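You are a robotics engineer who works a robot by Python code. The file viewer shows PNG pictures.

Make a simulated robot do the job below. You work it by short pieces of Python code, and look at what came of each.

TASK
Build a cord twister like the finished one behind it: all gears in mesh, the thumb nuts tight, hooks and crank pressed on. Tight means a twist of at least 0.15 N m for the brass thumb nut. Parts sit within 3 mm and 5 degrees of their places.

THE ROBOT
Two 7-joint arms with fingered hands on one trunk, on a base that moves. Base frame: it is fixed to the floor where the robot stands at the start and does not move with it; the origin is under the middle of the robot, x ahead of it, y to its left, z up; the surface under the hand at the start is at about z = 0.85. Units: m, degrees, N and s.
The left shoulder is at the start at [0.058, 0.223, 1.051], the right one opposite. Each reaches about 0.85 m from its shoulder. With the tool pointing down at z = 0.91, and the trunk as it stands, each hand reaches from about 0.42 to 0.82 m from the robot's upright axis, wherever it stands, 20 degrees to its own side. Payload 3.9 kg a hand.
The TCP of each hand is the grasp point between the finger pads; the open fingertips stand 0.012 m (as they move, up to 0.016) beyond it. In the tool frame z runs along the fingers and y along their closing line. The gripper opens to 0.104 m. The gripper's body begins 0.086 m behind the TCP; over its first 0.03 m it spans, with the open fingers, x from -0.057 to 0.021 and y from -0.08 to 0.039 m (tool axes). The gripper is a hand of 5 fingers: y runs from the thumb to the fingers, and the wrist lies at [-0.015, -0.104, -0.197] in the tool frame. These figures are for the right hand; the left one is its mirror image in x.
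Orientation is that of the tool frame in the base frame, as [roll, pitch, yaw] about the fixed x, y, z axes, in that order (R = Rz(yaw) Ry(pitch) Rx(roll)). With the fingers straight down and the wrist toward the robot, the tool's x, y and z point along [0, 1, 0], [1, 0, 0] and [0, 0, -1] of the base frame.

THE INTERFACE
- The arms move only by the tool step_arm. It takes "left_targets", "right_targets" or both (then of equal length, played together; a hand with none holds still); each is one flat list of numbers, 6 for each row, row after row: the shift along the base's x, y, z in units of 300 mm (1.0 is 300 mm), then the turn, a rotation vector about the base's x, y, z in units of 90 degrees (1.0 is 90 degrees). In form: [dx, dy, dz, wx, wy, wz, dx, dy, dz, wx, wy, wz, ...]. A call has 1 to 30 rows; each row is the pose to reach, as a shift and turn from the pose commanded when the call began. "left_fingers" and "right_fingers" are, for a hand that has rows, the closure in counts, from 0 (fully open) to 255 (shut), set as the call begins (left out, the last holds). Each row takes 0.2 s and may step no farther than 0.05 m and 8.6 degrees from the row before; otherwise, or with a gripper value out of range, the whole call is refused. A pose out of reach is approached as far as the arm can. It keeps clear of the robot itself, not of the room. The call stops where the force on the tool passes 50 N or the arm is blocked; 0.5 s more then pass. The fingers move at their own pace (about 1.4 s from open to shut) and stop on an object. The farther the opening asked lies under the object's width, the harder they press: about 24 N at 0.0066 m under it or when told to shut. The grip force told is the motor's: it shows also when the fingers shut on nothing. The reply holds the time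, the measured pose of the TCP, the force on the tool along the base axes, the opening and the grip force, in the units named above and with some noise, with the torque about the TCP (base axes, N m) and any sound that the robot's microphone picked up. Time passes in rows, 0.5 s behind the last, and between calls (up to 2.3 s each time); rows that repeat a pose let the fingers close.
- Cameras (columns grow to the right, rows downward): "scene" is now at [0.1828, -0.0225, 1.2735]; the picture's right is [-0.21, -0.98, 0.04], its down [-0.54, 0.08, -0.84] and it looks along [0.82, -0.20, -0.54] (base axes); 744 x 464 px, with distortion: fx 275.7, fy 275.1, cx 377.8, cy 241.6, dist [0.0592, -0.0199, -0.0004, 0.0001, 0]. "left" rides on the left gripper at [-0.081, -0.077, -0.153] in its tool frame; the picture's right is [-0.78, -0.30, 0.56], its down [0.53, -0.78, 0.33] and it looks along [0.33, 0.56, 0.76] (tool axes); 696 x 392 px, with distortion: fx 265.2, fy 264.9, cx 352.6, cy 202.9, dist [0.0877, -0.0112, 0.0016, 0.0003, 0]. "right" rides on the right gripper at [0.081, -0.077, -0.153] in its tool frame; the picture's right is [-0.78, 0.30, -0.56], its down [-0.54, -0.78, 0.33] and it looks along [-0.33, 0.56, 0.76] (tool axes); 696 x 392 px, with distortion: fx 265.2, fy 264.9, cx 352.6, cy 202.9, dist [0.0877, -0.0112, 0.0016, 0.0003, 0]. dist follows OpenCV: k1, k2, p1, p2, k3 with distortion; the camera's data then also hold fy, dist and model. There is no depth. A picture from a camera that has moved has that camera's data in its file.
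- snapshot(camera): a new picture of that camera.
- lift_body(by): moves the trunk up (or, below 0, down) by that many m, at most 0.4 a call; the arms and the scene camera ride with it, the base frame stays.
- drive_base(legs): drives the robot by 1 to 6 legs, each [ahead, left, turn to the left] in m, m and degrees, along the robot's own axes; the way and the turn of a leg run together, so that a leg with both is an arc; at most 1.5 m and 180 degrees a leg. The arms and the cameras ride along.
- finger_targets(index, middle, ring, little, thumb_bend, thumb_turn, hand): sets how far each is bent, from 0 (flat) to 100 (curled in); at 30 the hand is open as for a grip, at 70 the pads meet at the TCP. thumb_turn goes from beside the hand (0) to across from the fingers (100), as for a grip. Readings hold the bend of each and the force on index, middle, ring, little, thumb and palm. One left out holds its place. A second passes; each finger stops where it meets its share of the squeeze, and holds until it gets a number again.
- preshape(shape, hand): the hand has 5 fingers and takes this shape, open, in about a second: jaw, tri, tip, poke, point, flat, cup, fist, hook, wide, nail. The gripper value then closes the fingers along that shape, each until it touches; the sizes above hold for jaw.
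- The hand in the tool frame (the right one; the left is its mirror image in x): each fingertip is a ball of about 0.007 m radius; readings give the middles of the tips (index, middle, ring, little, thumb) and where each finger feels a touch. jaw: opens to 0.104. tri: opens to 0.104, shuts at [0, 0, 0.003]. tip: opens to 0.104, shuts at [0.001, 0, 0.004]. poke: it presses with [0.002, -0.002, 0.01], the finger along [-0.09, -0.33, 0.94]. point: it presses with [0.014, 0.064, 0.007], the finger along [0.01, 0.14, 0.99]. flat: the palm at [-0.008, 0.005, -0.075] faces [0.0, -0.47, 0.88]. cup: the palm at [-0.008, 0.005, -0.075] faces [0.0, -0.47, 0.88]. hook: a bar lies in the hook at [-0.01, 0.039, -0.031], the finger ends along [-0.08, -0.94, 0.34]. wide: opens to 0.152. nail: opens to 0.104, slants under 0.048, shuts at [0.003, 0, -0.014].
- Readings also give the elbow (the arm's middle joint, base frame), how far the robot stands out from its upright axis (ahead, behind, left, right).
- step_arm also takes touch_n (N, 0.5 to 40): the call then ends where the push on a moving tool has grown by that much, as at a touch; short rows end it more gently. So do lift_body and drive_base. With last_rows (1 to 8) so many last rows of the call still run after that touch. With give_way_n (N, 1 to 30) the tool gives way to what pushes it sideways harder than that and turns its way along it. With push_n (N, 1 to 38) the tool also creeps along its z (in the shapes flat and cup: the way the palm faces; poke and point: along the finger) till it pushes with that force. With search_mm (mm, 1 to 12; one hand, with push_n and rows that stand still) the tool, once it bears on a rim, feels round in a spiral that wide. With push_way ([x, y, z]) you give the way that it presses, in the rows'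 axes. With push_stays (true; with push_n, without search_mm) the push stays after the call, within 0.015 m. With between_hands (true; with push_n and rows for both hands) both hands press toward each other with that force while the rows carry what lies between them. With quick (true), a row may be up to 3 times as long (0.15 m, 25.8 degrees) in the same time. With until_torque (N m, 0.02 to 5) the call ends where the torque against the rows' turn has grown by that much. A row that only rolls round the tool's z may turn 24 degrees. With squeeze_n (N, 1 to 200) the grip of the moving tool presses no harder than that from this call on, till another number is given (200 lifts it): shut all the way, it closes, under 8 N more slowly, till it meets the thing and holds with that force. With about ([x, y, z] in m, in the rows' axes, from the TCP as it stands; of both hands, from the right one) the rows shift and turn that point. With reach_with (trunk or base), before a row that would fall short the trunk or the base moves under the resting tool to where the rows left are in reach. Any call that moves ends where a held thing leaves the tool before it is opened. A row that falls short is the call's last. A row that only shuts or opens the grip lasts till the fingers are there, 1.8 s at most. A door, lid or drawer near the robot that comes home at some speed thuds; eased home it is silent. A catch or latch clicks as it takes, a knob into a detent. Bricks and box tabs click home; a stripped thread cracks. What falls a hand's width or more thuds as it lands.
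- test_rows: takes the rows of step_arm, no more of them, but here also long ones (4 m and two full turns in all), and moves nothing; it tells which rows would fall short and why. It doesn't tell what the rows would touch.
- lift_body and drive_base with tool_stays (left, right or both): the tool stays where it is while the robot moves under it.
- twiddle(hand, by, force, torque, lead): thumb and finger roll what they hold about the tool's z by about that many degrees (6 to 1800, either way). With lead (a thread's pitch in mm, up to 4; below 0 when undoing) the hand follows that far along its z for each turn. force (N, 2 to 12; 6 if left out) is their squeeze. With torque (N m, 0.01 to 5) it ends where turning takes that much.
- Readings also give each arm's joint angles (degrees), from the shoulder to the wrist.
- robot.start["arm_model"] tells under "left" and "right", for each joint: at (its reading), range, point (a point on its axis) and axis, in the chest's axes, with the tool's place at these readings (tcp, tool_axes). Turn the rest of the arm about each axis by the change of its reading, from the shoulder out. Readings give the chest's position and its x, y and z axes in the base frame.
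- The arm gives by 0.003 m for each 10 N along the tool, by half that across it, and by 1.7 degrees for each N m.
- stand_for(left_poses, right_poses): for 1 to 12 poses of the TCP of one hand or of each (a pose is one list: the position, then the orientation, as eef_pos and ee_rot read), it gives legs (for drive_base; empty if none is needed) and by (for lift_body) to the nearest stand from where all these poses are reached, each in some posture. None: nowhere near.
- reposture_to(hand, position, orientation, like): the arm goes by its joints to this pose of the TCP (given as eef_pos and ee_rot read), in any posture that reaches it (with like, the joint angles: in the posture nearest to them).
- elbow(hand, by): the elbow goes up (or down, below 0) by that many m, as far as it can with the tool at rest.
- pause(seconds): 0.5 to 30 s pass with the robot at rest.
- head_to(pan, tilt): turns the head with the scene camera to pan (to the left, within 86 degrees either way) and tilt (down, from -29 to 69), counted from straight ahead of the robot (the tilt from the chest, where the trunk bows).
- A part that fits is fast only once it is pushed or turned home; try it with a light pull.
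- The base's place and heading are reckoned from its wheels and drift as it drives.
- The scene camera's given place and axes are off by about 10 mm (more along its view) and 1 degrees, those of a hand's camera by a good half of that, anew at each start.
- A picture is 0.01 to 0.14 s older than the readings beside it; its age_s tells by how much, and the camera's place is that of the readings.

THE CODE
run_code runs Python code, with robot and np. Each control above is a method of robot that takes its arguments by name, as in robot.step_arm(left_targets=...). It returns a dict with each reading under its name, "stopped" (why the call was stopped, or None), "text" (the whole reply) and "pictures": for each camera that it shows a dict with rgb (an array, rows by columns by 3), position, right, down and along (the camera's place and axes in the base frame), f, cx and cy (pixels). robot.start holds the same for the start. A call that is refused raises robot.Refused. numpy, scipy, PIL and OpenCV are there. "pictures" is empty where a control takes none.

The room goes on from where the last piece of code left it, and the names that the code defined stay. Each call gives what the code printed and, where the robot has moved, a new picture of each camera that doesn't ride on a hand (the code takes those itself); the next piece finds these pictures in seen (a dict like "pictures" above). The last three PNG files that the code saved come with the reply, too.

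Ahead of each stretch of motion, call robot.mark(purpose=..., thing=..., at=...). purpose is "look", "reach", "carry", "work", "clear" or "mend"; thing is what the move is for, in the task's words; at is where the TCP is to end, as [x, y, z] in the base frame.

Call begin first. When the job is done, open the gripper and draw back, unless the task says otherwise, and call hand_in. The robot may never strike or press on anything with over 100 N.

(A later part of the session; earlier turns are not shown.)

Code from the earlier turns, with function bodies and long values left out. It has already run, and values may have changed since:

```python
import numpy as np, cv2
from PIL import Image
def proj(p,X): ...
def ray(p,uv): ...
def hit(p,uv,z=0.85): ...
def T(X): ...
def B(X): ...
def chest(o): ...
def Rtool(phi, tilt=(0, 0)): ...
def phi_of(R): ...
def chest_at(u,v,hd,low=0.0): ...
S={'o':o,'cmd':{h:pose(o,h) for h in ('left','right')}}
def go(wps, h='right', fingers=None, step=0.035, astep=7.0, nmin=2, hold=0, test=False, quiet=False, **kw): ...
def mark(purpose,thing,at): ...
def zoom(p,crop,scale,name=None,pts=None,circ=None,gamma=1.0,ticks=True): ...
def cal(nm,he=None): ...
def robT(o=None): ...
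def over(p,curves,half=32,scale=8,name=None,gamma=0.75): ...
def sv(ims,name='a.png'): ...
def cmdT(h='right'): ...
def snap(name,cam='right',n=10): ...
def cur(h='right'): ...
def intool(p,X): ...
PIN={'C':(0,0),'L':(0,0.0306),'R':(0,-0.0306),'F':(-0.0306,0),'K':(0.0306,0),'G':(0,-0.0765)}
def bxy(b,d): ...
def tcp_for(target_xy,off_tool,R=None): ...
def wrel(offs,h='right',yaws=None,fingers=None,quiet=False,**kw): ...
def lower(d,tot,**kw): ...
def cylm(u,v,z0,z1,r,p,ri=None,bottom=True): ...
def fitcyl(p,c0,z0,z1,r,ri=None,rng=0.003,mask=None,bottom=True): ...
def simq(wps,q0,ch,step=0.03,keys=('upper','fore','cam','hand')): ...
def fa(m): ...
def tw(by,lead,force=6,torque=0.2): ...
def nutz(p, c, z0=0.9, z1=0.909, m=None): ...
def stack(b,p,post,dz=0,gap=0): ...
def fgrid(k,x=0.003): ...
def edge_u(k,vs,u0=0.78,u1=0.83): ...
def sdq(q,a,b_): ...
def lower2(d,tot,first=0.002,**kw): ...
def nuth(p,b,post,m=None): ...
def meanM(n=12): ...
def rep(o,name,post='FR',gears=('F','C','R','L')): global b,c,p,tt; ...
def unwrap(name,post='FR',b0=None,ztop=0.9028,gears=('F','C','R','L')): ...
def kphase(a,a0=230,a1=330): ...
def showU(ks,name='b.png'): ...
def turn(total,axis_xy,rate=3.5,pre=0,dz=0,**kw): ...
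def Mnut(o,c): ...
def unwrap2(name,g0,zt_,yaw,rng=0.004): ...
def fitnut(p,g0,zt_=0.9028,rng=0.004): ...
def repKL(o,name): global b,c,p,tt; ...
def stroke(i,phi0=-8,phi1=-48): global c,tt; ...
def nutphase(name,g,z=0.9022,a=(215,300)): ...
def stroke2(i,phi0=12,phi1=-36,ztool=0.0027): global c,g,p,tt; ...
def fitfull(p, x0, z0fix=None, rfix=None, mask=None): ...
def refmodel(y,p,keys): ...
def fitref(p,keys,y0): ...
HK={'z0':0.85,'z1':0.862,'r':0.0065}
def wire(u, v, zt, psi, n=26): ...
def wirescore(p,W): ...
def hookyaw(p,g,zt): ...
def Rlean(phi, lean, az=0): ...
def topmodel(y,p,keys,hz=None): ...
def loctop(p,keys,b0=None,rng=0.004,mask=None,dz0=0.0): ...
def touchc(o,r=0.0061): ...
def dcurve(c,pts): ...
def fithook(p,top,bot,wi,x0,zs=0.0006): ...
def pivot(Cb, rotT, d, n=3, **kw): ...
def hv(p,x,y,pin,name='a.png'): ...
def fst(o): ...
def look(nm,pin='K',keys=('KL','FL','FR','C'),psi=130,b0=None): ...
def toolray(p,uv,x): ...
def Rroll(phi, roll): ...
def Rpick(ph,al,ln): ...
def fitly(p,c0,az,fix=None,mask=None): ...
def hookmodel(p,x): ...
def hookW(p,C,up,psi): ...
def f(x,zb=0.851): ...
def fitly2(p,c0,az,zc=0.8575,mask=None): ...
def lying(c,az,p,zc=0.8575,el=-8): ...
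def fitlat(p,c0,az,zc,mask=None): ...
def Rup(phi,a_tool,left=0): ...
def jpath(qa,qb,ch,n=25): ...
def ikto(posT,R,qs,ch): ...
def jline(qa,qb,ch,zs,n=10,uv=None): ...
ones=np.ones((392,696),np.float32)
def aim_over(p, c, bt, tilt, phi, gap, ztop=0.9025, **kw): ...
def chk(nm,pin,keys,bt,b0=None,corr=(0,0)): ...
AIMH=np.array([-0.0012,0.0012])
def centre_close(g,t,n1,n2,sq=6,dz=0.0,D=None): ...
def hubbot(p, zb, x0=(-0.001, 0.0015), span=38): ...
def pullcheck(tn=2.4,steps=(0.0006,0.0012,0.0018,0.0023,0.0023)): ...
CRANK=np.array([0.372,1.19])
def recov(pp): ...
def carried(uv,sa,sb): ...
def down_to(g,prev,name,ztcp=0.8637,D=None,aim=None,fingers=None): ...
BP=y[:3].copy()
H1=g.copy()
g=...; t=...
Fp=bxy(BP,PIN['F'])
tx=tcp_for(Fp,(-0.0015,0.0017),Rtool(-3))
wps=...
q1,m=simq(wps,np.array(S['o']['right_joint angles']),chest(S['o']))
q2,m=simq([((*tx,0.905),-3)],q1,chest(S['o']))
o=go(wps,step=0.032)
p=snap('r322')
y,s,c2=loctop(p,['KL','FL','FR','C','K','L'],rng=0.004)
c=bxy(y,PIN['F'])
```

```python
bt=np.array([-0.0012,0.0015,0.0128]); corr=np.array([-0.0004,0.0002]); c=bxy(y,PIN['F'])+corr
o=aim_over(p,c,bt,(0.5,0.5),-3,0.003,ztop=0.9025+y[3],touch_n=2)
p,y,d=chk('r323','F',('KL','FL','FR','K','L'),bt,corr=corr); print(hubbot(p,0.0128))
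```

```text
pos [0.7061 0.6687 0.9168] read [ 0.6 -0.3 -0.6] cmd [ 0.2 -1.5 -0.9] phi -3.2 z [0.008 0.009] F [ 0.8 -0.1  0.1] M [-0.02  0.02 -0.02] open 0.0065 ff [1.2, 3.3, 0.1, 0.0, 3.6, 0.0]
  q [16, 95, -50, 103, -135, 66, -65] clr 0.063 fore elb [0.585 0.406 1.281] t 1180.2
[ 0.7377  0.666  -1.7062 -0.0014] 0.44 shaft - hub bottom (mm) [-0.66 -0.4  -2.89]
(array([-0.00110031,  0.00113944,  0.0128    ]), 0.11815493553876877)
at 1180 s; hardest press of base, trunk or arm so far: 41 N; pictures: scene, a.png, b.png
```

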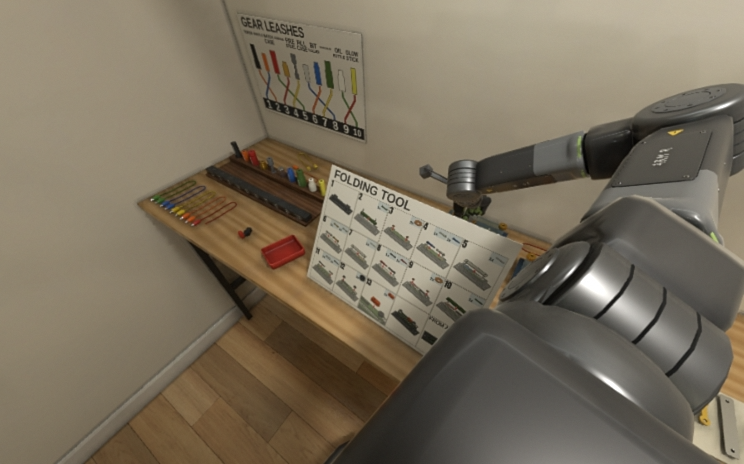

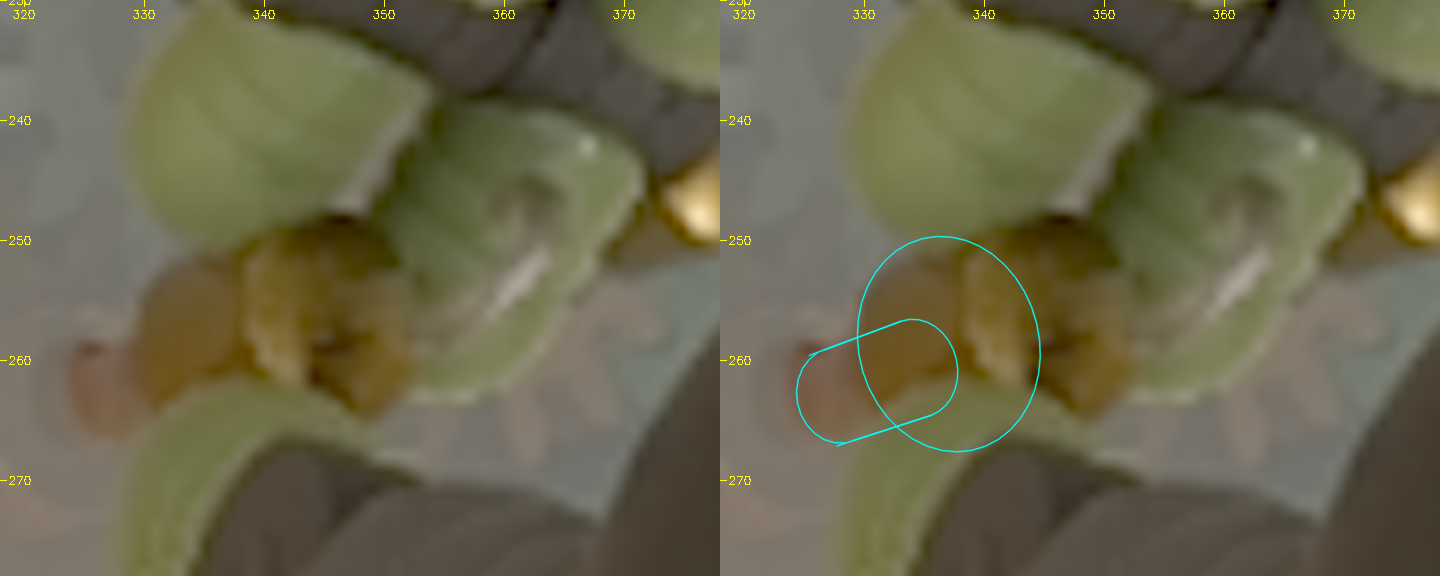

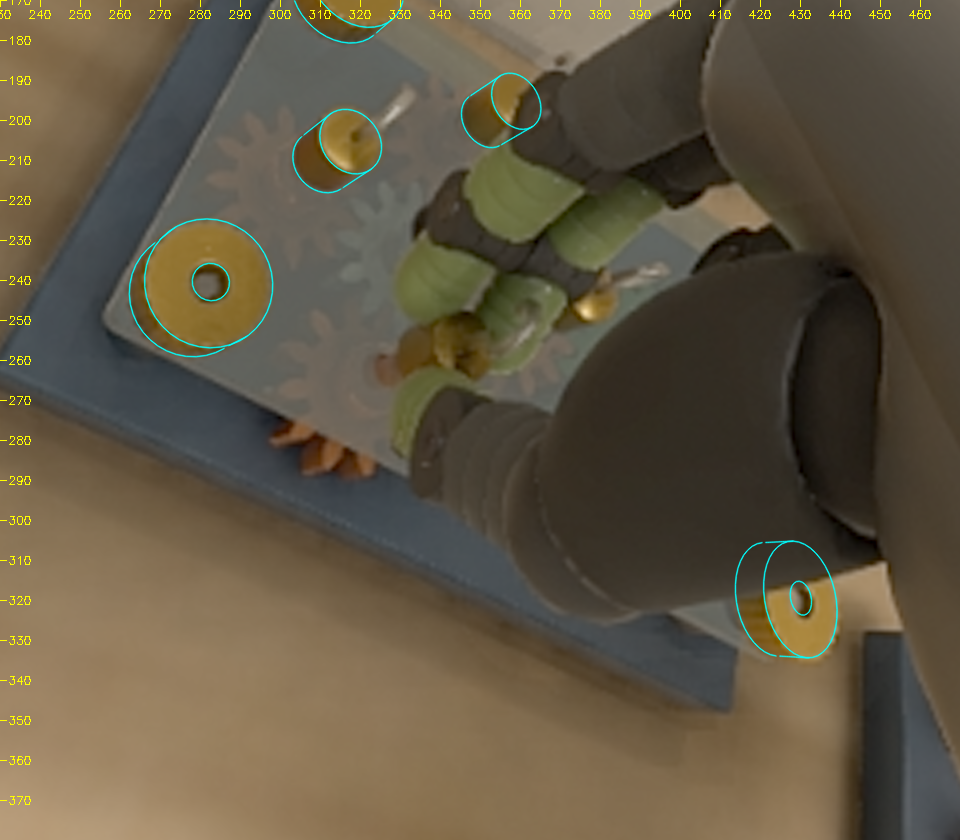

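```python
mark('work','hook',(*cur()[:2],0.905))
o=lower((-0.0005,-0.0001),0.014,touch_n=2.2); fst(o)
p,y,d=chk('r324','F',('KL','FL','FR','K','L'),bt,corr=corr); print(hubbot(p,0.0128))
```

```text
pos [0.7054 0.667  0.9043] read [ 0.5  0.8 -0.1] cmd [ 0.2  0.3 -0. ] phi -3.2 z [0.007 0.008] F [-0.4  1.1 -0.8] M [-0.02 -0.05  0.  ] open 0.005 ff [1.5, 1.8, 0.0, 0.1, 2.5, 0.0]
  q [15, 94, -50, 102, -136, 65, -64] clr 0.062 fore elb [0.586 0.408 1.274] t 1183.0
  STOPPED: stopped in row 10 (right hand): the force on the tool changed by as much as was asked; the commanded pose now 
  SOUND snap
bend [69.0, 70.0, 100.0, 100.0, 67.0, 100.0] ff [1.5, 1.8, 0.0, 0.1, 2.5, 0.0] touch [[0.006, 0.0053, 0.0027], [-0.0052, 0.0043, 0.0066], None, None, [-0.0008, -0.0052, 0.0011]] 
 tips [[0.009, 0.0076, 0.0045], [-0.0091, 0.0064, 0.0024], [0.0002, -0.0098, 0.0024]] tri
[ 0.7376  0.6659 -1.6849 -0.0013] 0.43 shaft - hub bottom (mm) [-0.15  1.17  9.7 ]
(array([-0.00120495,  0.00299348,  0.0128    ]), 0.161793053150177)
at 1183 s; hardest press of base, trunk or arm so far: 41 N; pictures: scene, a.png, b.png
```

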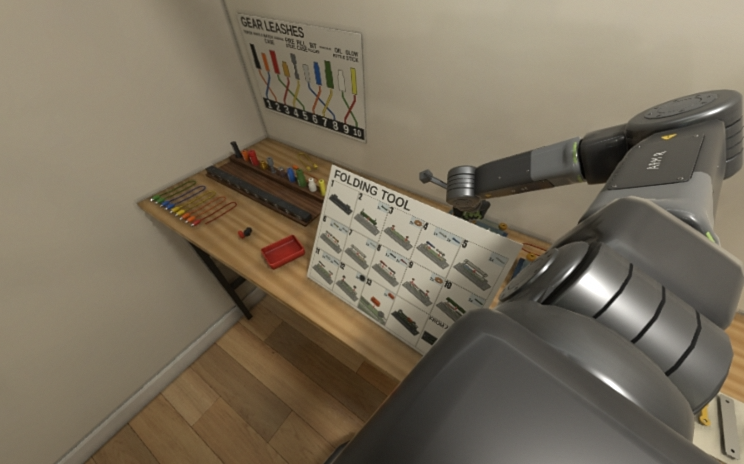

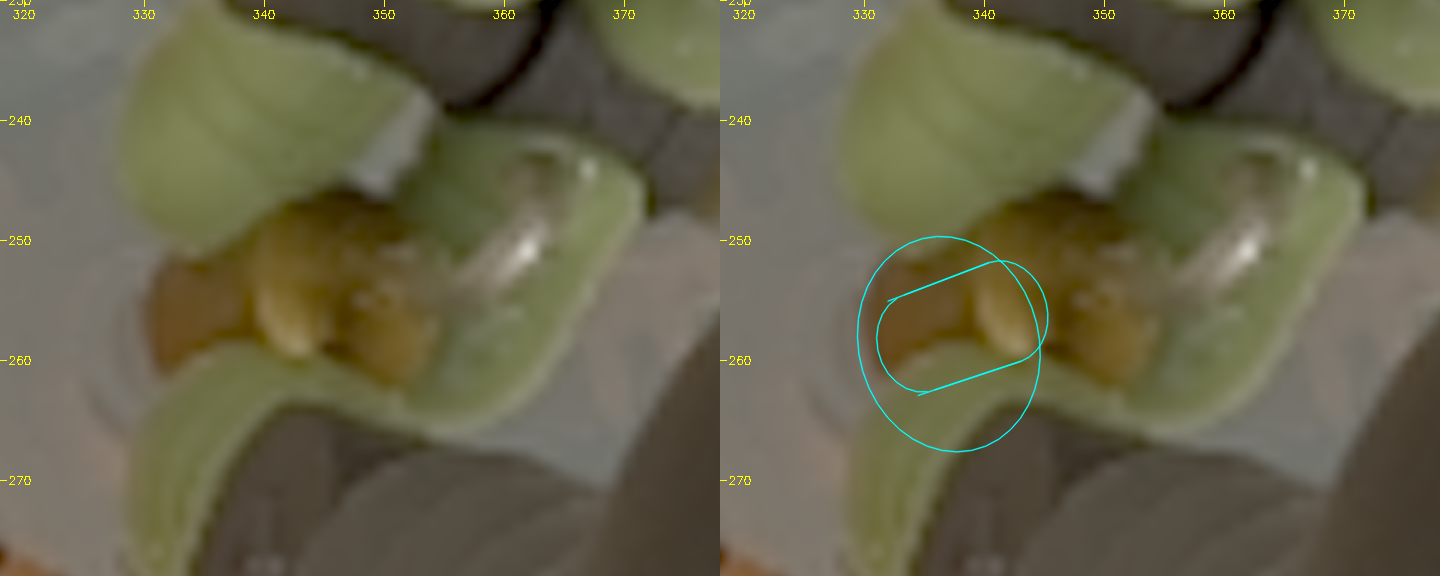

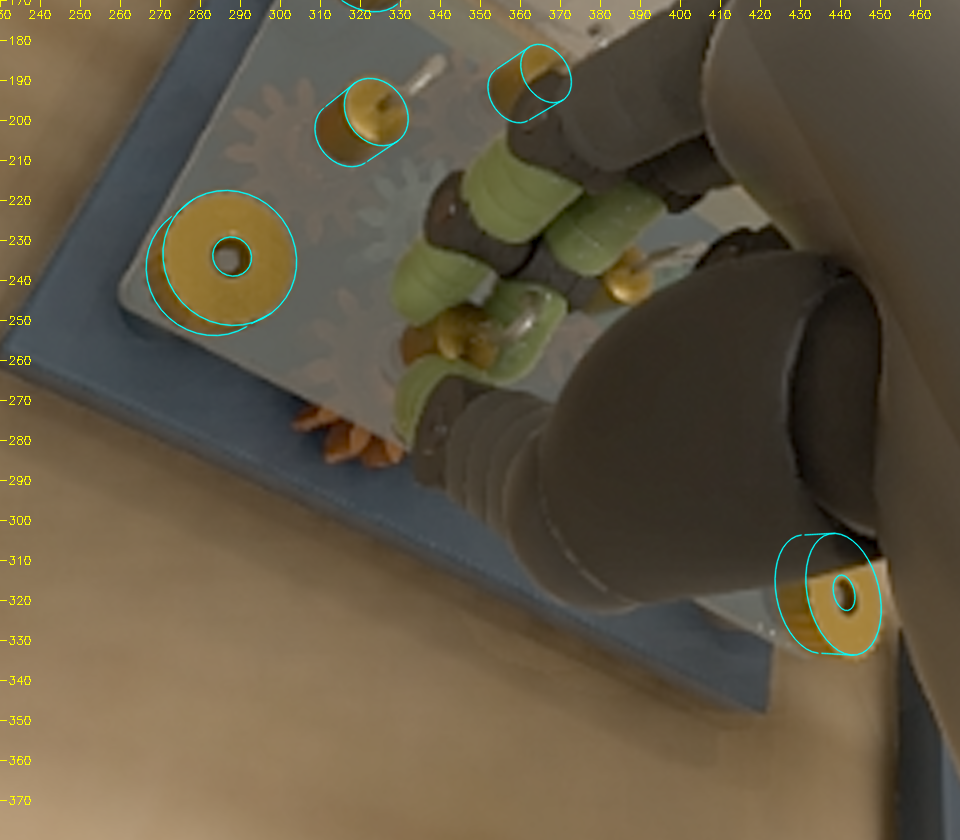

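```python
o=pullcheck(2.2,(0.0006,0.0012,0.0018,0.0024,0.0029,0.0029)); fst(o)
p,y,d=chk('r325','F',('KL','FL','FR','K','L'),bt,corr=corr); print(hubbot(p,0.0128))
```

```text
pos [0.7055 0.6671 0.9048] read [ 0.8  1.  -0.2] cmd [ 0.3  0.3 -0.1] phi -3.1 z [0.007 0.008] F [ 0.4  0.8 -1.8] M [ 0.    0.   -0.04] open 0.0022 ff [2.9, 2.5, 0.0, 0.0, 4.3, 0.0]
  q [15, 94, -50, 102, -136, 65, -64] clr 0.062 fore elb [0.586 0.408 1.275] t 1184.3
  STOPPED: stopped in row 4 (right hand): the force on the tool changed by as much as was asked; the commanded pose now l
F [ 0.4  0.8 -1.8] change [ 0.8 -0.3 -1. ] rose 0.4 mm
bend [69.0, 70.0, 100.0, 100.0, 68.0, 100.0] ff [2.9, 2.5, 0.0, 0.0, 4.3, 0.0] touch [[0.0053, 0.0044, 0.0025], [-0.0053, 0.0043, 0.0068], None, None, [0.0004, -0.0046, 0.0024]] 
 tips [[0.0081, 0.0078, 0.0043], [-0.0086, 0.0056, 0.0035], [0.0002, -0.0098, 0.0024]] tri
[ 0.7374  0.6659 -1.671  -0.0015] 0.44 shaft - hub bottom (mm) [-0.41  1.01  9.07]
(array([-0.00109526,  0.00250336,  0.0128    ]), 0.16688598692417145)
at 1184 s; hardest press of base, trunk or arm so far: 41 N; pictures: scene, a.png, b.png
```

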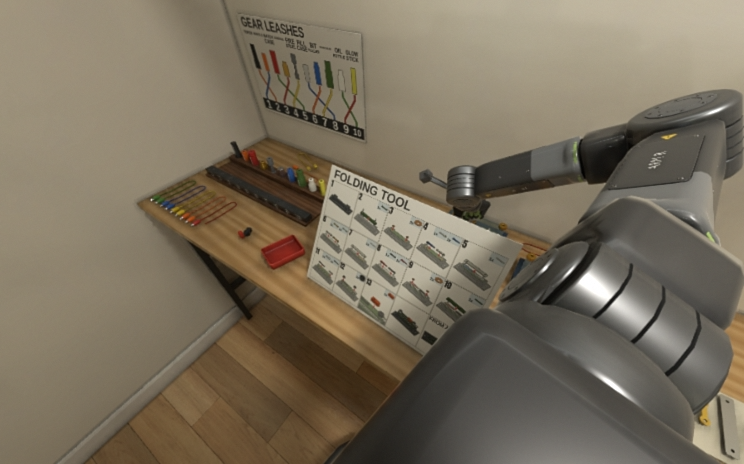

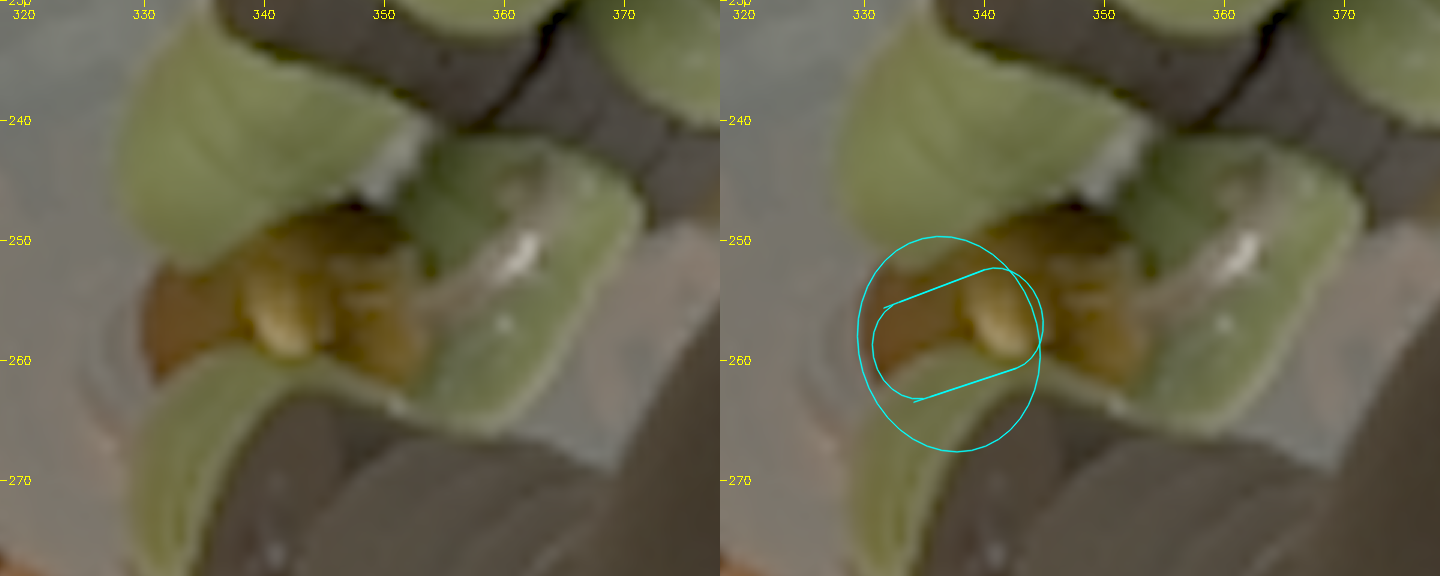

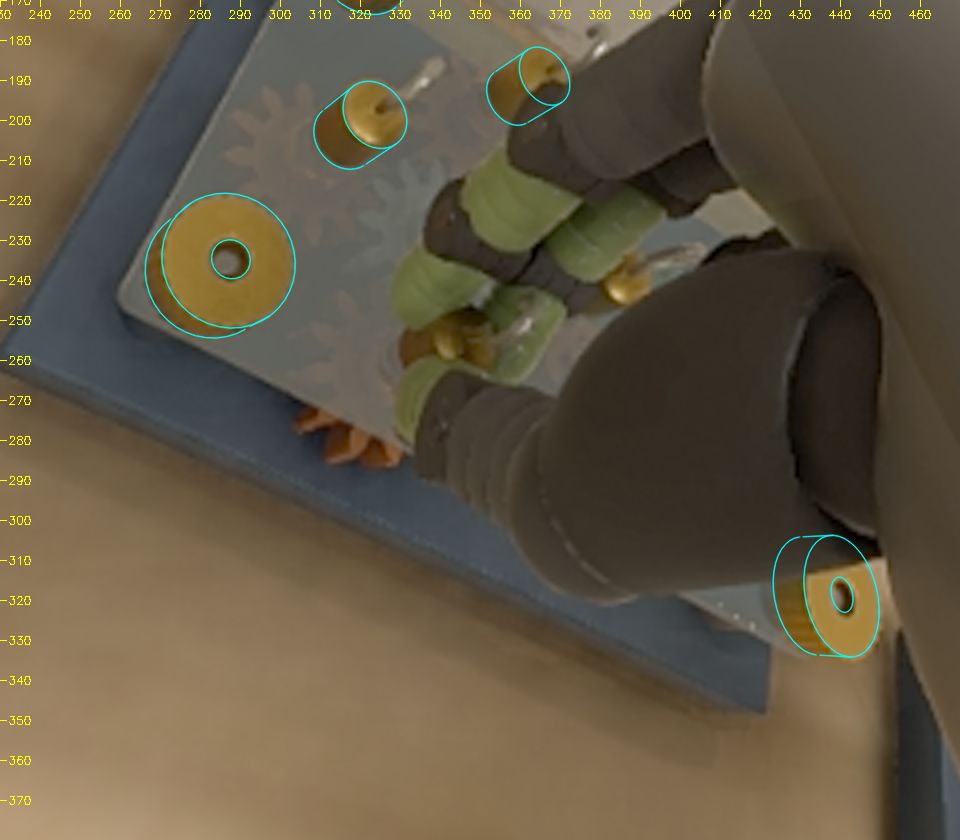

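```python
BP=y[:3].copy(); c=cmdT(); mark('clear','hook',c+[0,0,0.045])
o=wrel([(0,0,-0.0003),(0,0,-0.0005),(0,0,-0.0005)],fingers=214,squeeze_n=6); fst(o)
if max(o['right_finger forces'])<0.6:
    c=cmdT(); o=go([(c+[0,0,0.02],None),(c+[0.001,-0.001,0.05],-3)],step=0.012)
    p,y=look('r326','F',('KL','FL','FR','C','K','L','F'),psi=-10)
    zoom(p,(220,150,470,392),5,'b.png',gamma=0.6)
```

```text
pos [0.7055 0.6676 0.9058] read [ 0.8  0.5 -0.7] cmd [ 0.2 -0.2 -1.6] phi -3.2 z [0.01  0.008] F [ 0.1 -0.7  3.6] M [-0.02 -0.13 -0.04] open 0.0154 ff [0.0, 0.1, 0.0, 0.1, 0.1, 0.0]
  q [15, 94, -50, 102, -136, 66, -64] clr 0.061 fore elb [0.585 0.407 1.274] t 1185.9
bend [64.0, 64.0, 95.0, 96.0, 64.0, 100.0] ff [0.0, 0.1, 0.0, 0.1, 0.1, 0.0] touch None 
 tips [[0.0092, 0.0151, 0.0039], [-0.0088, 0.0146, 0.0042], [-0.0013, -0.0157, 0.0031]] tri
pos [0.7073 0.6682 0.954 ] read [ 0.   0.4 -0.1] cmd [-0.6 -1.8  0.2] phi -3.2 z [-0.001  0.005] F [ 0.5 -0.1 -0.1] M [-0.02 -0.03  0.01] open 0.0153 ff [0.1, 0.0, 0.1, 0.0, 0.1, 0.0]
  q [17, 99, -47, 106, -129, 67, -68] clr 0.071 fore elb [0.582 0.398 1.306] t 1187.8
[ 0.7376  0.6659 -1.833  -0.0015] 0.52 [0.7072 0.6669] in tool [-0.0016  0.      0.053 ]
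at 1188 s; hardest press of base, trunk or arm so far: 41 N; pictures: scene, a.png, b.png
```

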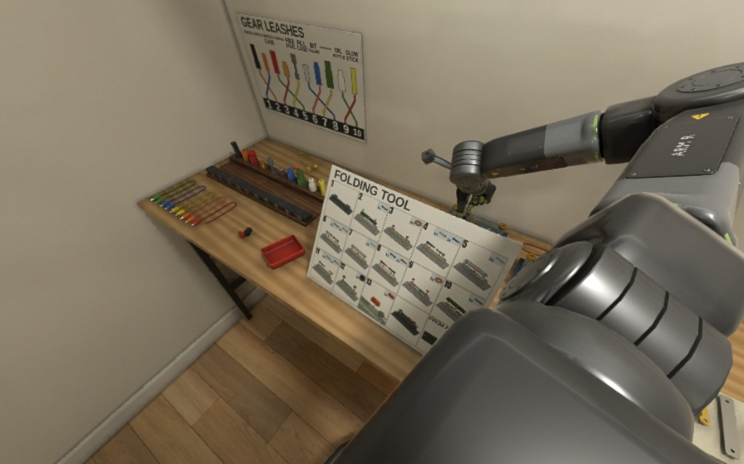

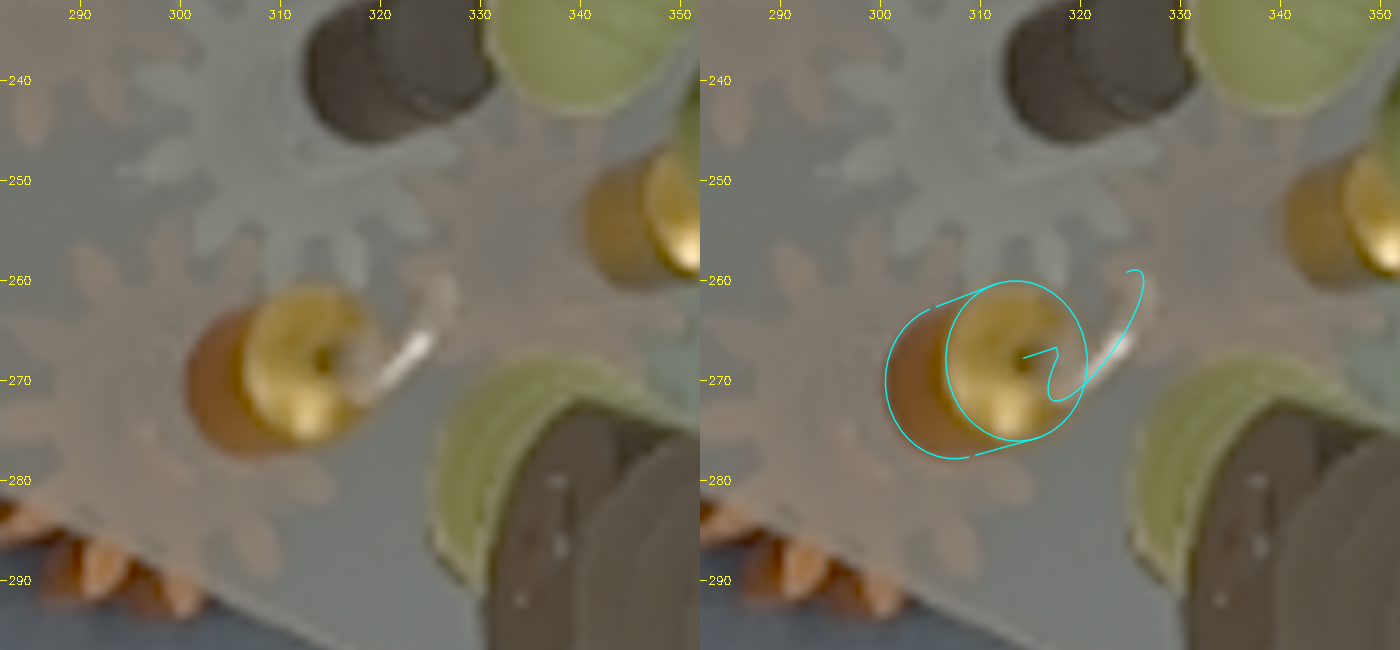

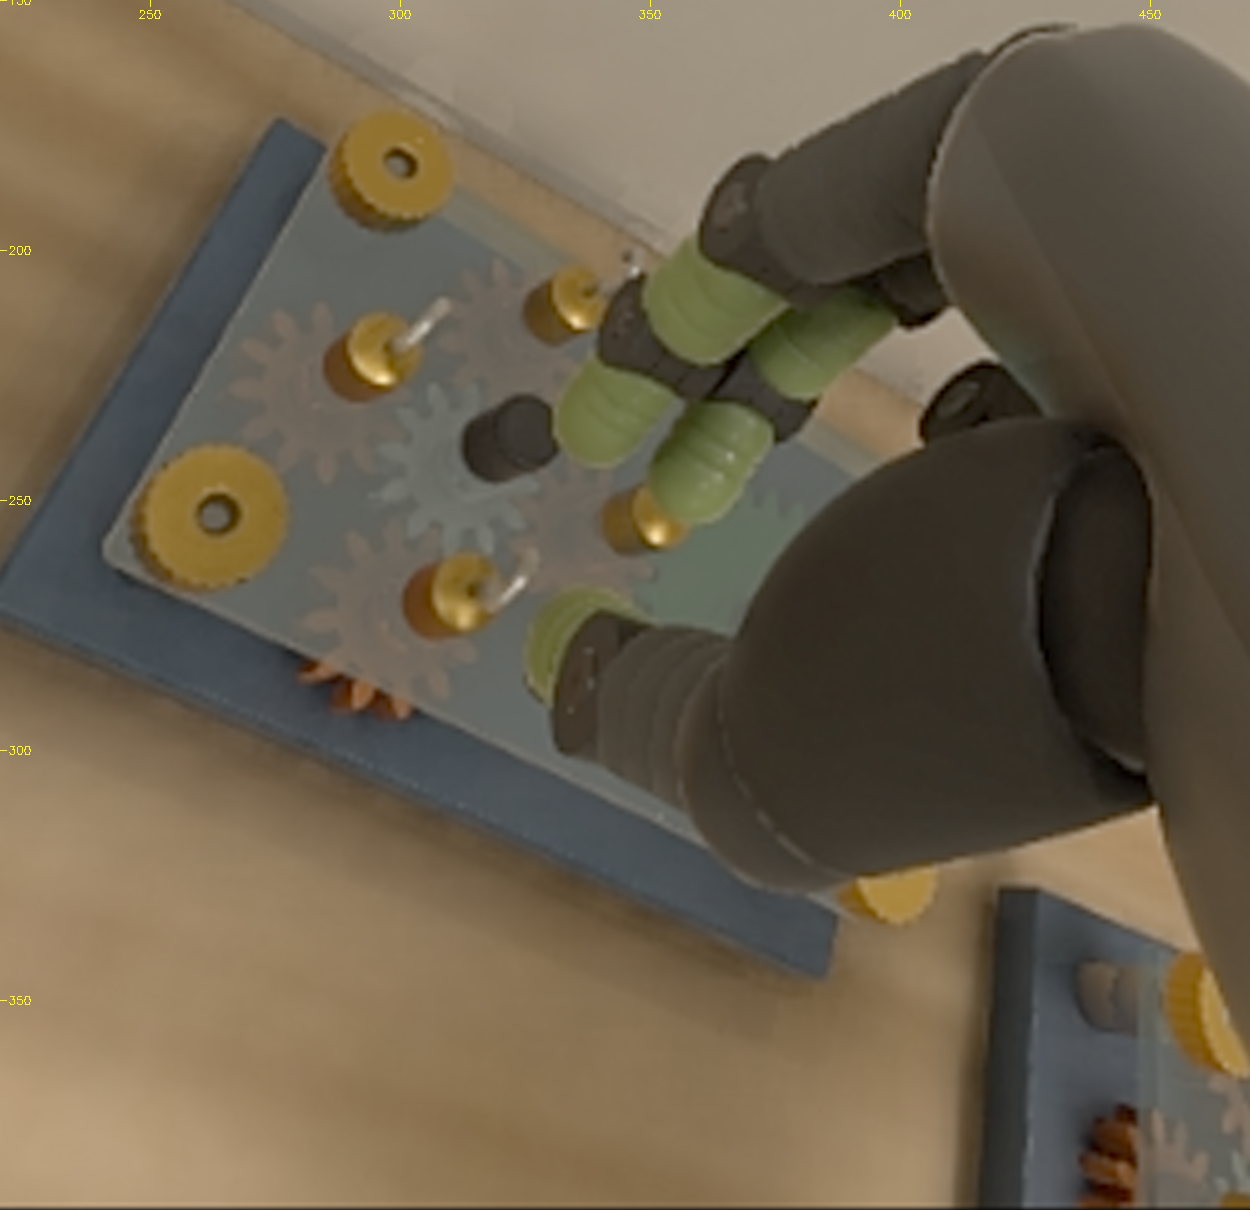

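```python
ims=[]
for nm in ('r105','r106','r107','r304','r305','r309'):
    pp=cal(nm); uv=proj(pp,B((*CRANK,0.86)))[0]; print(nm,uv.round(0),T(pp['pose'][0]).round(3),round(phi_of(pp['pose'][1])))
    x_,y_=int(uv[0]),int(uv[1]); ims.append(zoom(pp,(x_-50,y_-50,x_+50,y_+50),4.6,gamma=0.5))
Image.fromarray(np.vstack([np.hstack(ims[:3]),np.hstack(ims[3:])])).save('a.png')
Image.fromarray(np.vstack([cal('r159')['rgb'],cal('r160')['rgb']])).resize((1392,1568),Image.BICUBIC).save('b.png')
```

```text
r105 [270. 310.] [0.419 1.175 0.894] 8
r106 [288. 310.] [0.417 1.177 0.869] 8
r107 [289. 310.] [0.417 1.177 0.869] 8
r304 [249. 372.] [0.443 1.231 1.008] 16
r305 [300. 364.] [0.428 1.227 0.909] 16
r309 [292. 358.] [0.427 1.225 0.924] 16
at 1188 s; hardest press of base, trunk or arm so far: 41 N; pictures: a.png, b.png
```

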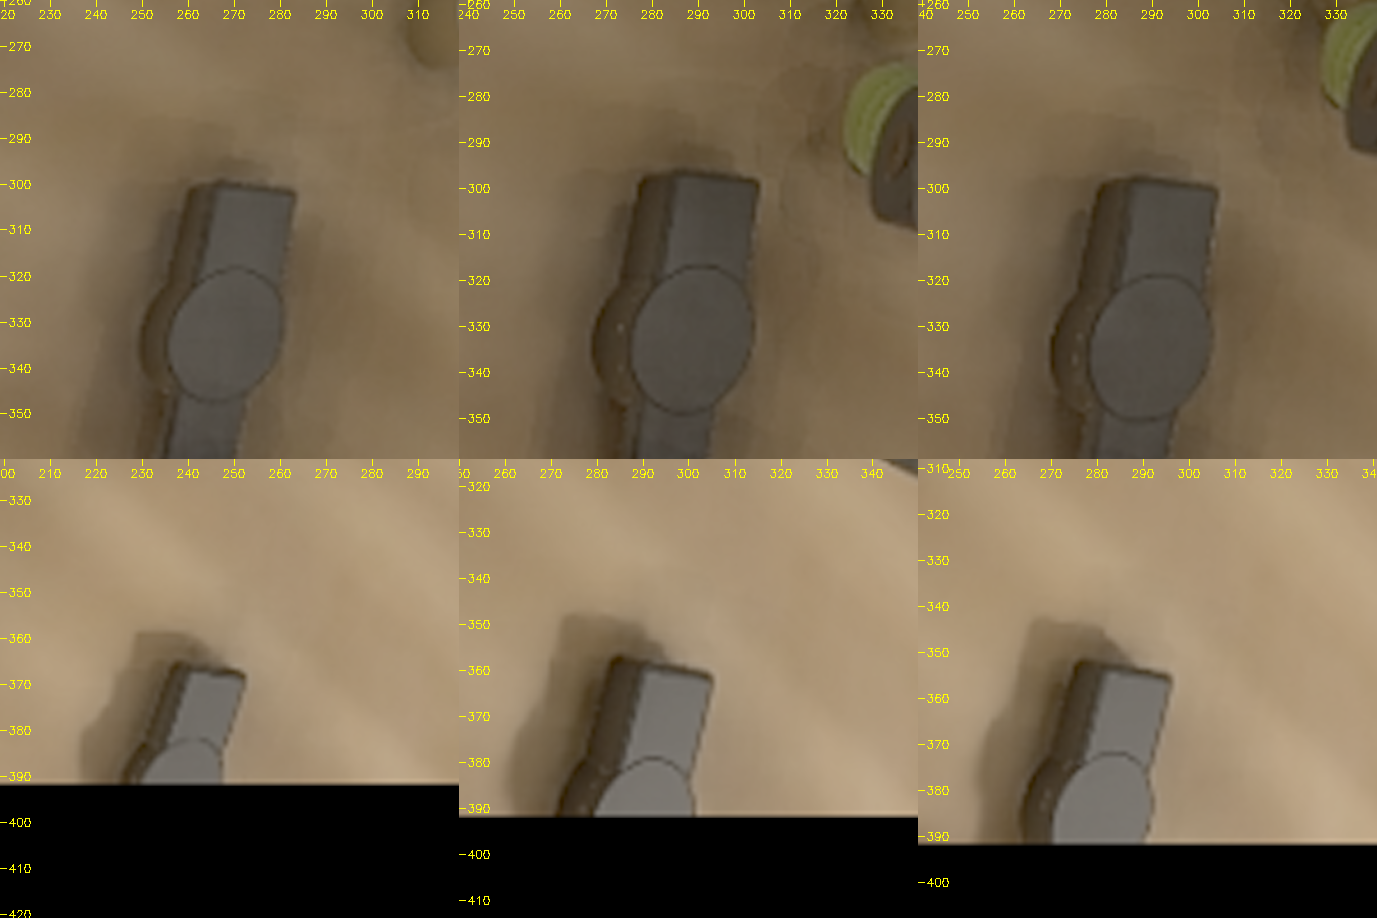

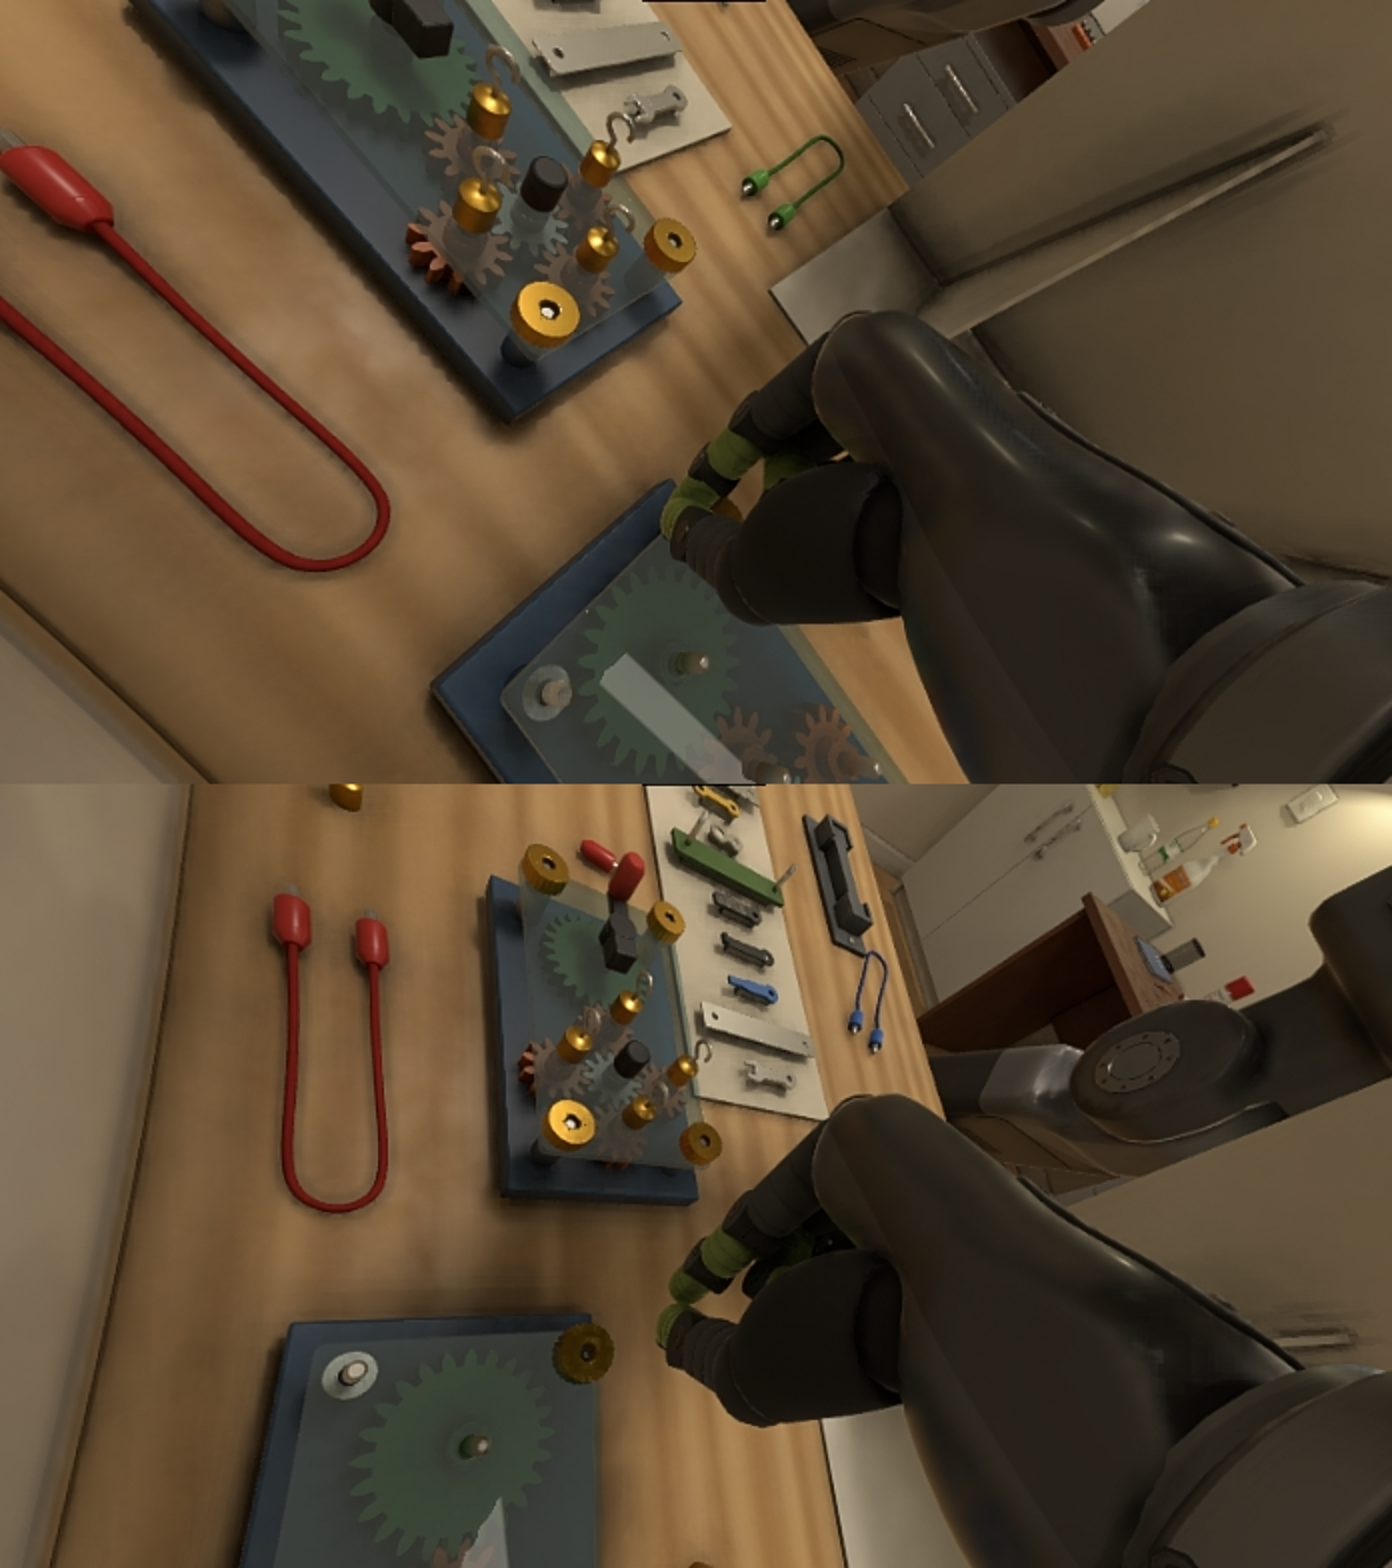

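```python
BP=y[:3].copy()
def tri3(obs):
    A=[];b=[]
    for nm,uv in obs:
        pp=cal(nm); d=ray(pp,np.array([uv],float))[0]; d/=np.linalg.norm(d); M=np.eye(3)-np.outer(d,d); A.append(M); b.append(M@pp['position'])
    return T(np.linalg.lstsq(np.vstack(A),np.hstack(b),rcond=None)[0])
ims=[zoom(cal('r105'),(215,290,305,392),7,gamma=0.5),zoom(cal('r106'),(240,290,330,392),7,gamma=0.5)]; sv(ims)
for nm,pts in {'r105':[(268,332.8),(265.5,299.8),(283.3,301.2),(256,333),(280.3,331)],'r106':[(289,333),(285.5,296.7),(303.3,298.5),(276,334),(302,331.5)],'r305':[(288.5,360),(305,362.2)]}.items():
    print(nm,T(hit(cal(nm),np.array(pts,float),0.862)).round(4).tolist())
print(tri3([('r105',(283.3,301.2)),('r106',(303.3,298.5))]),tri3([('r304',(252.5,368)),('r305',(305,362.2))]))
ps=snap('s_a',cam='scene',n=8); zoom(ps,(225,215,270,250),16,'b.png',gamma=0.7)
q0=np.array(S['o']['right_joint angles']); ch=chest(S['o']); st0=np.array(robT()); CRK=np.array([0.355,1.183])
qA=np.array([24,103,-45,125,-127,81,-62.])
for st in [(-0.06,0.89,97),(-0.135,0.95,84),(-0.12,0.95,97),(-0.2,0.97,80),(-0.1,0.85,105),(-0.2,0.9,90)]:
    c2=chest_at(*st); qq,e=ikto((0.44,1.23,1.0),Rtool(10),qA,c2)
    for ph in (-65,-45,115):
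        q3,m=simq([((*CRK,0.97),ph),((*CRK,0.8635),ph)],qq,c2); print(st,ph,q3.round(0),fa(m))
```

```text
r105 [[0.3609, 1.1837, 0.862], [0.3753, 1.1969, 0.862], [0.3806, 1.186, 0.862], [0.3575, 1.1903, 0.862], [0.3653, 1.1772, 0.862]]
r106 [[0.3619, 1.1834, 0.862], [0.3764, 1.1963, 0.862], [0.3813, 1.1859, 0.862], [0.3581, 1.1899, 0.862], [0.3661, 1.1766, 0.862]]
r305 [[0.3689, 1.2002, 0.862], [0.3745, 1.1888, 0.862]]
[0.37907865 1.18840377 0.86942173] [0.37470592 1.19028715 0.86411067]
(-0.06, 0.89, 97) -65 [  83.   73. -119.  104.  -92.   91.   15.] 0.086u e0.000 j6:1 q6:88 dq39 up86 fo96 ha120 ca140 fi106 wa269
(-0.06, 0.89, 97) -45 [  76.   74. -112.  111. -105.   95.    5.] 0.085u e0.000 j6:1 q6:88 dq39 up85 fo95 ha121 ca165 fi97 wa269
(-0.06, 0.89, 97) 115 [  43.  104.  -97.  118. -163.    3. -123.] 0.068f e0.000 j5:1 q6:1 dq9 up125 fo68 ha84 ca145 fi89 wa267
(-0.135, 0.95, 84) -65 [  73.   69. -106.   99. -100.   97.    2.] 0.073u e0.000 j6:1 q6:86 dq19 up73 fo83 ha120 ca140 fi106 wa337
(-0.135, 0.95, 84) -45 [  65.   72.  -98.  106. -115.   99.  -10.] 0.073u e0.000 j6:1 q6:87 dq19 up73 fo83 ha121 ca165 fi97 wa337
(-0.135, 0.95, 84) 115 [ -16.  104.  -41.  106. -160.  -12. -126.] 0.084h e0.000 j5:4 q6:0 dq6 up126 fo96 ha84 ca145 fi89 wa339
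(-0.12, 0.95, 97) -65 [  19.   86.  -55.  109. -102.   95.    7.] 0.120h e0.000 j6:11 q6:66 dq4 up125 fo135 ha120 ca140 fi106 wa328
(-0.12, 0.95, 97) -45 [  18.   87.  -57.  116. -114.   94.   -3.] 0.121h e0.000 j4:11 q6:66 dq4 up126 fo136 ha121 ca165 fi97 wa328
(-0.12, 0.95, 97) 115 [  49.  112. -110.  112. -160.  -11. -133.] 0.084h e0.000 j5:1 q6:0 dq7 up163 fo97 ha84 ca145 fi89 wa334
(-0.2, 0.97, 80) -65 [  66.   70.  -96.   90. -106.   99.  -11.] 0.119u e0.000 j6:1 q6:80 dq15 up119 fo129 ha120 ca140 fi106 wa393
(-0.2, 0.97, 80) -45 [  51.   73.  -79.   99. -122.  100.  -24.] 0.120u e0.000 j6:1 q6:80 dq9 up120 fo130 ha121 ca165 fi97 wa405
(-0.2, 0.97, 80) 115 [ -45.  114.  -24.   93. -138.  -29. -140.] 0.084h e0.000 j2:16 q6:2 dq8 up156 fo123 ha84 ca145 fi89 wa350
(-0.1, 0.85, 105) -65 [ 20.  82. -49.  98. -99.  99.   5.] 0.104u e0.000 j6:6 q6:72 dq4 up104 fo114 ha120 ca140 fi106 wa325
(-0.1, 0.85, 105) -45 [  18.   83.  -51.  105. -110.   98.   -6.] 0.104u e0.000 j6:8 q6:72 dq5 up104 fo114 ha121 ca165 fi97 wa325
(-0.1, 0.85, 105) 115 [  50.  109. -107.  109. -161.   -7. -122.] 0.084h e0.000 j5:1 q6:0 dq8 up147 fo86 ha84 ca145 fi89 wa317
(-0.2, 0.9, 90) -65 [  59.   74.  -87.   84. -104.   99.  -12.] 0.120h e0.000 j6:1 q6:75 dq14 up128 fo138 ha120 ca140 fi106 wa393
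(-0.2, 0.9, 90) -45 [  29.   74.  -53.   93. -123.  102.  -27.] 0.119u e0.000 j6:1 q6:75 dq9 up119 fo129 ha121 ca165 fi97 wa402
(-0.2, 0.9, 90) 115 [ -28.  107.  -37.   90. -147.  -26. -130.] 0.084h e0.000 j5:17 q6:0 dq6 up180 fo118 ha84 ca145 fi89 wa350
at 1188 s; hardest press of base, trunk or arm so far: 41 N; pictures: a.png, b.png
```

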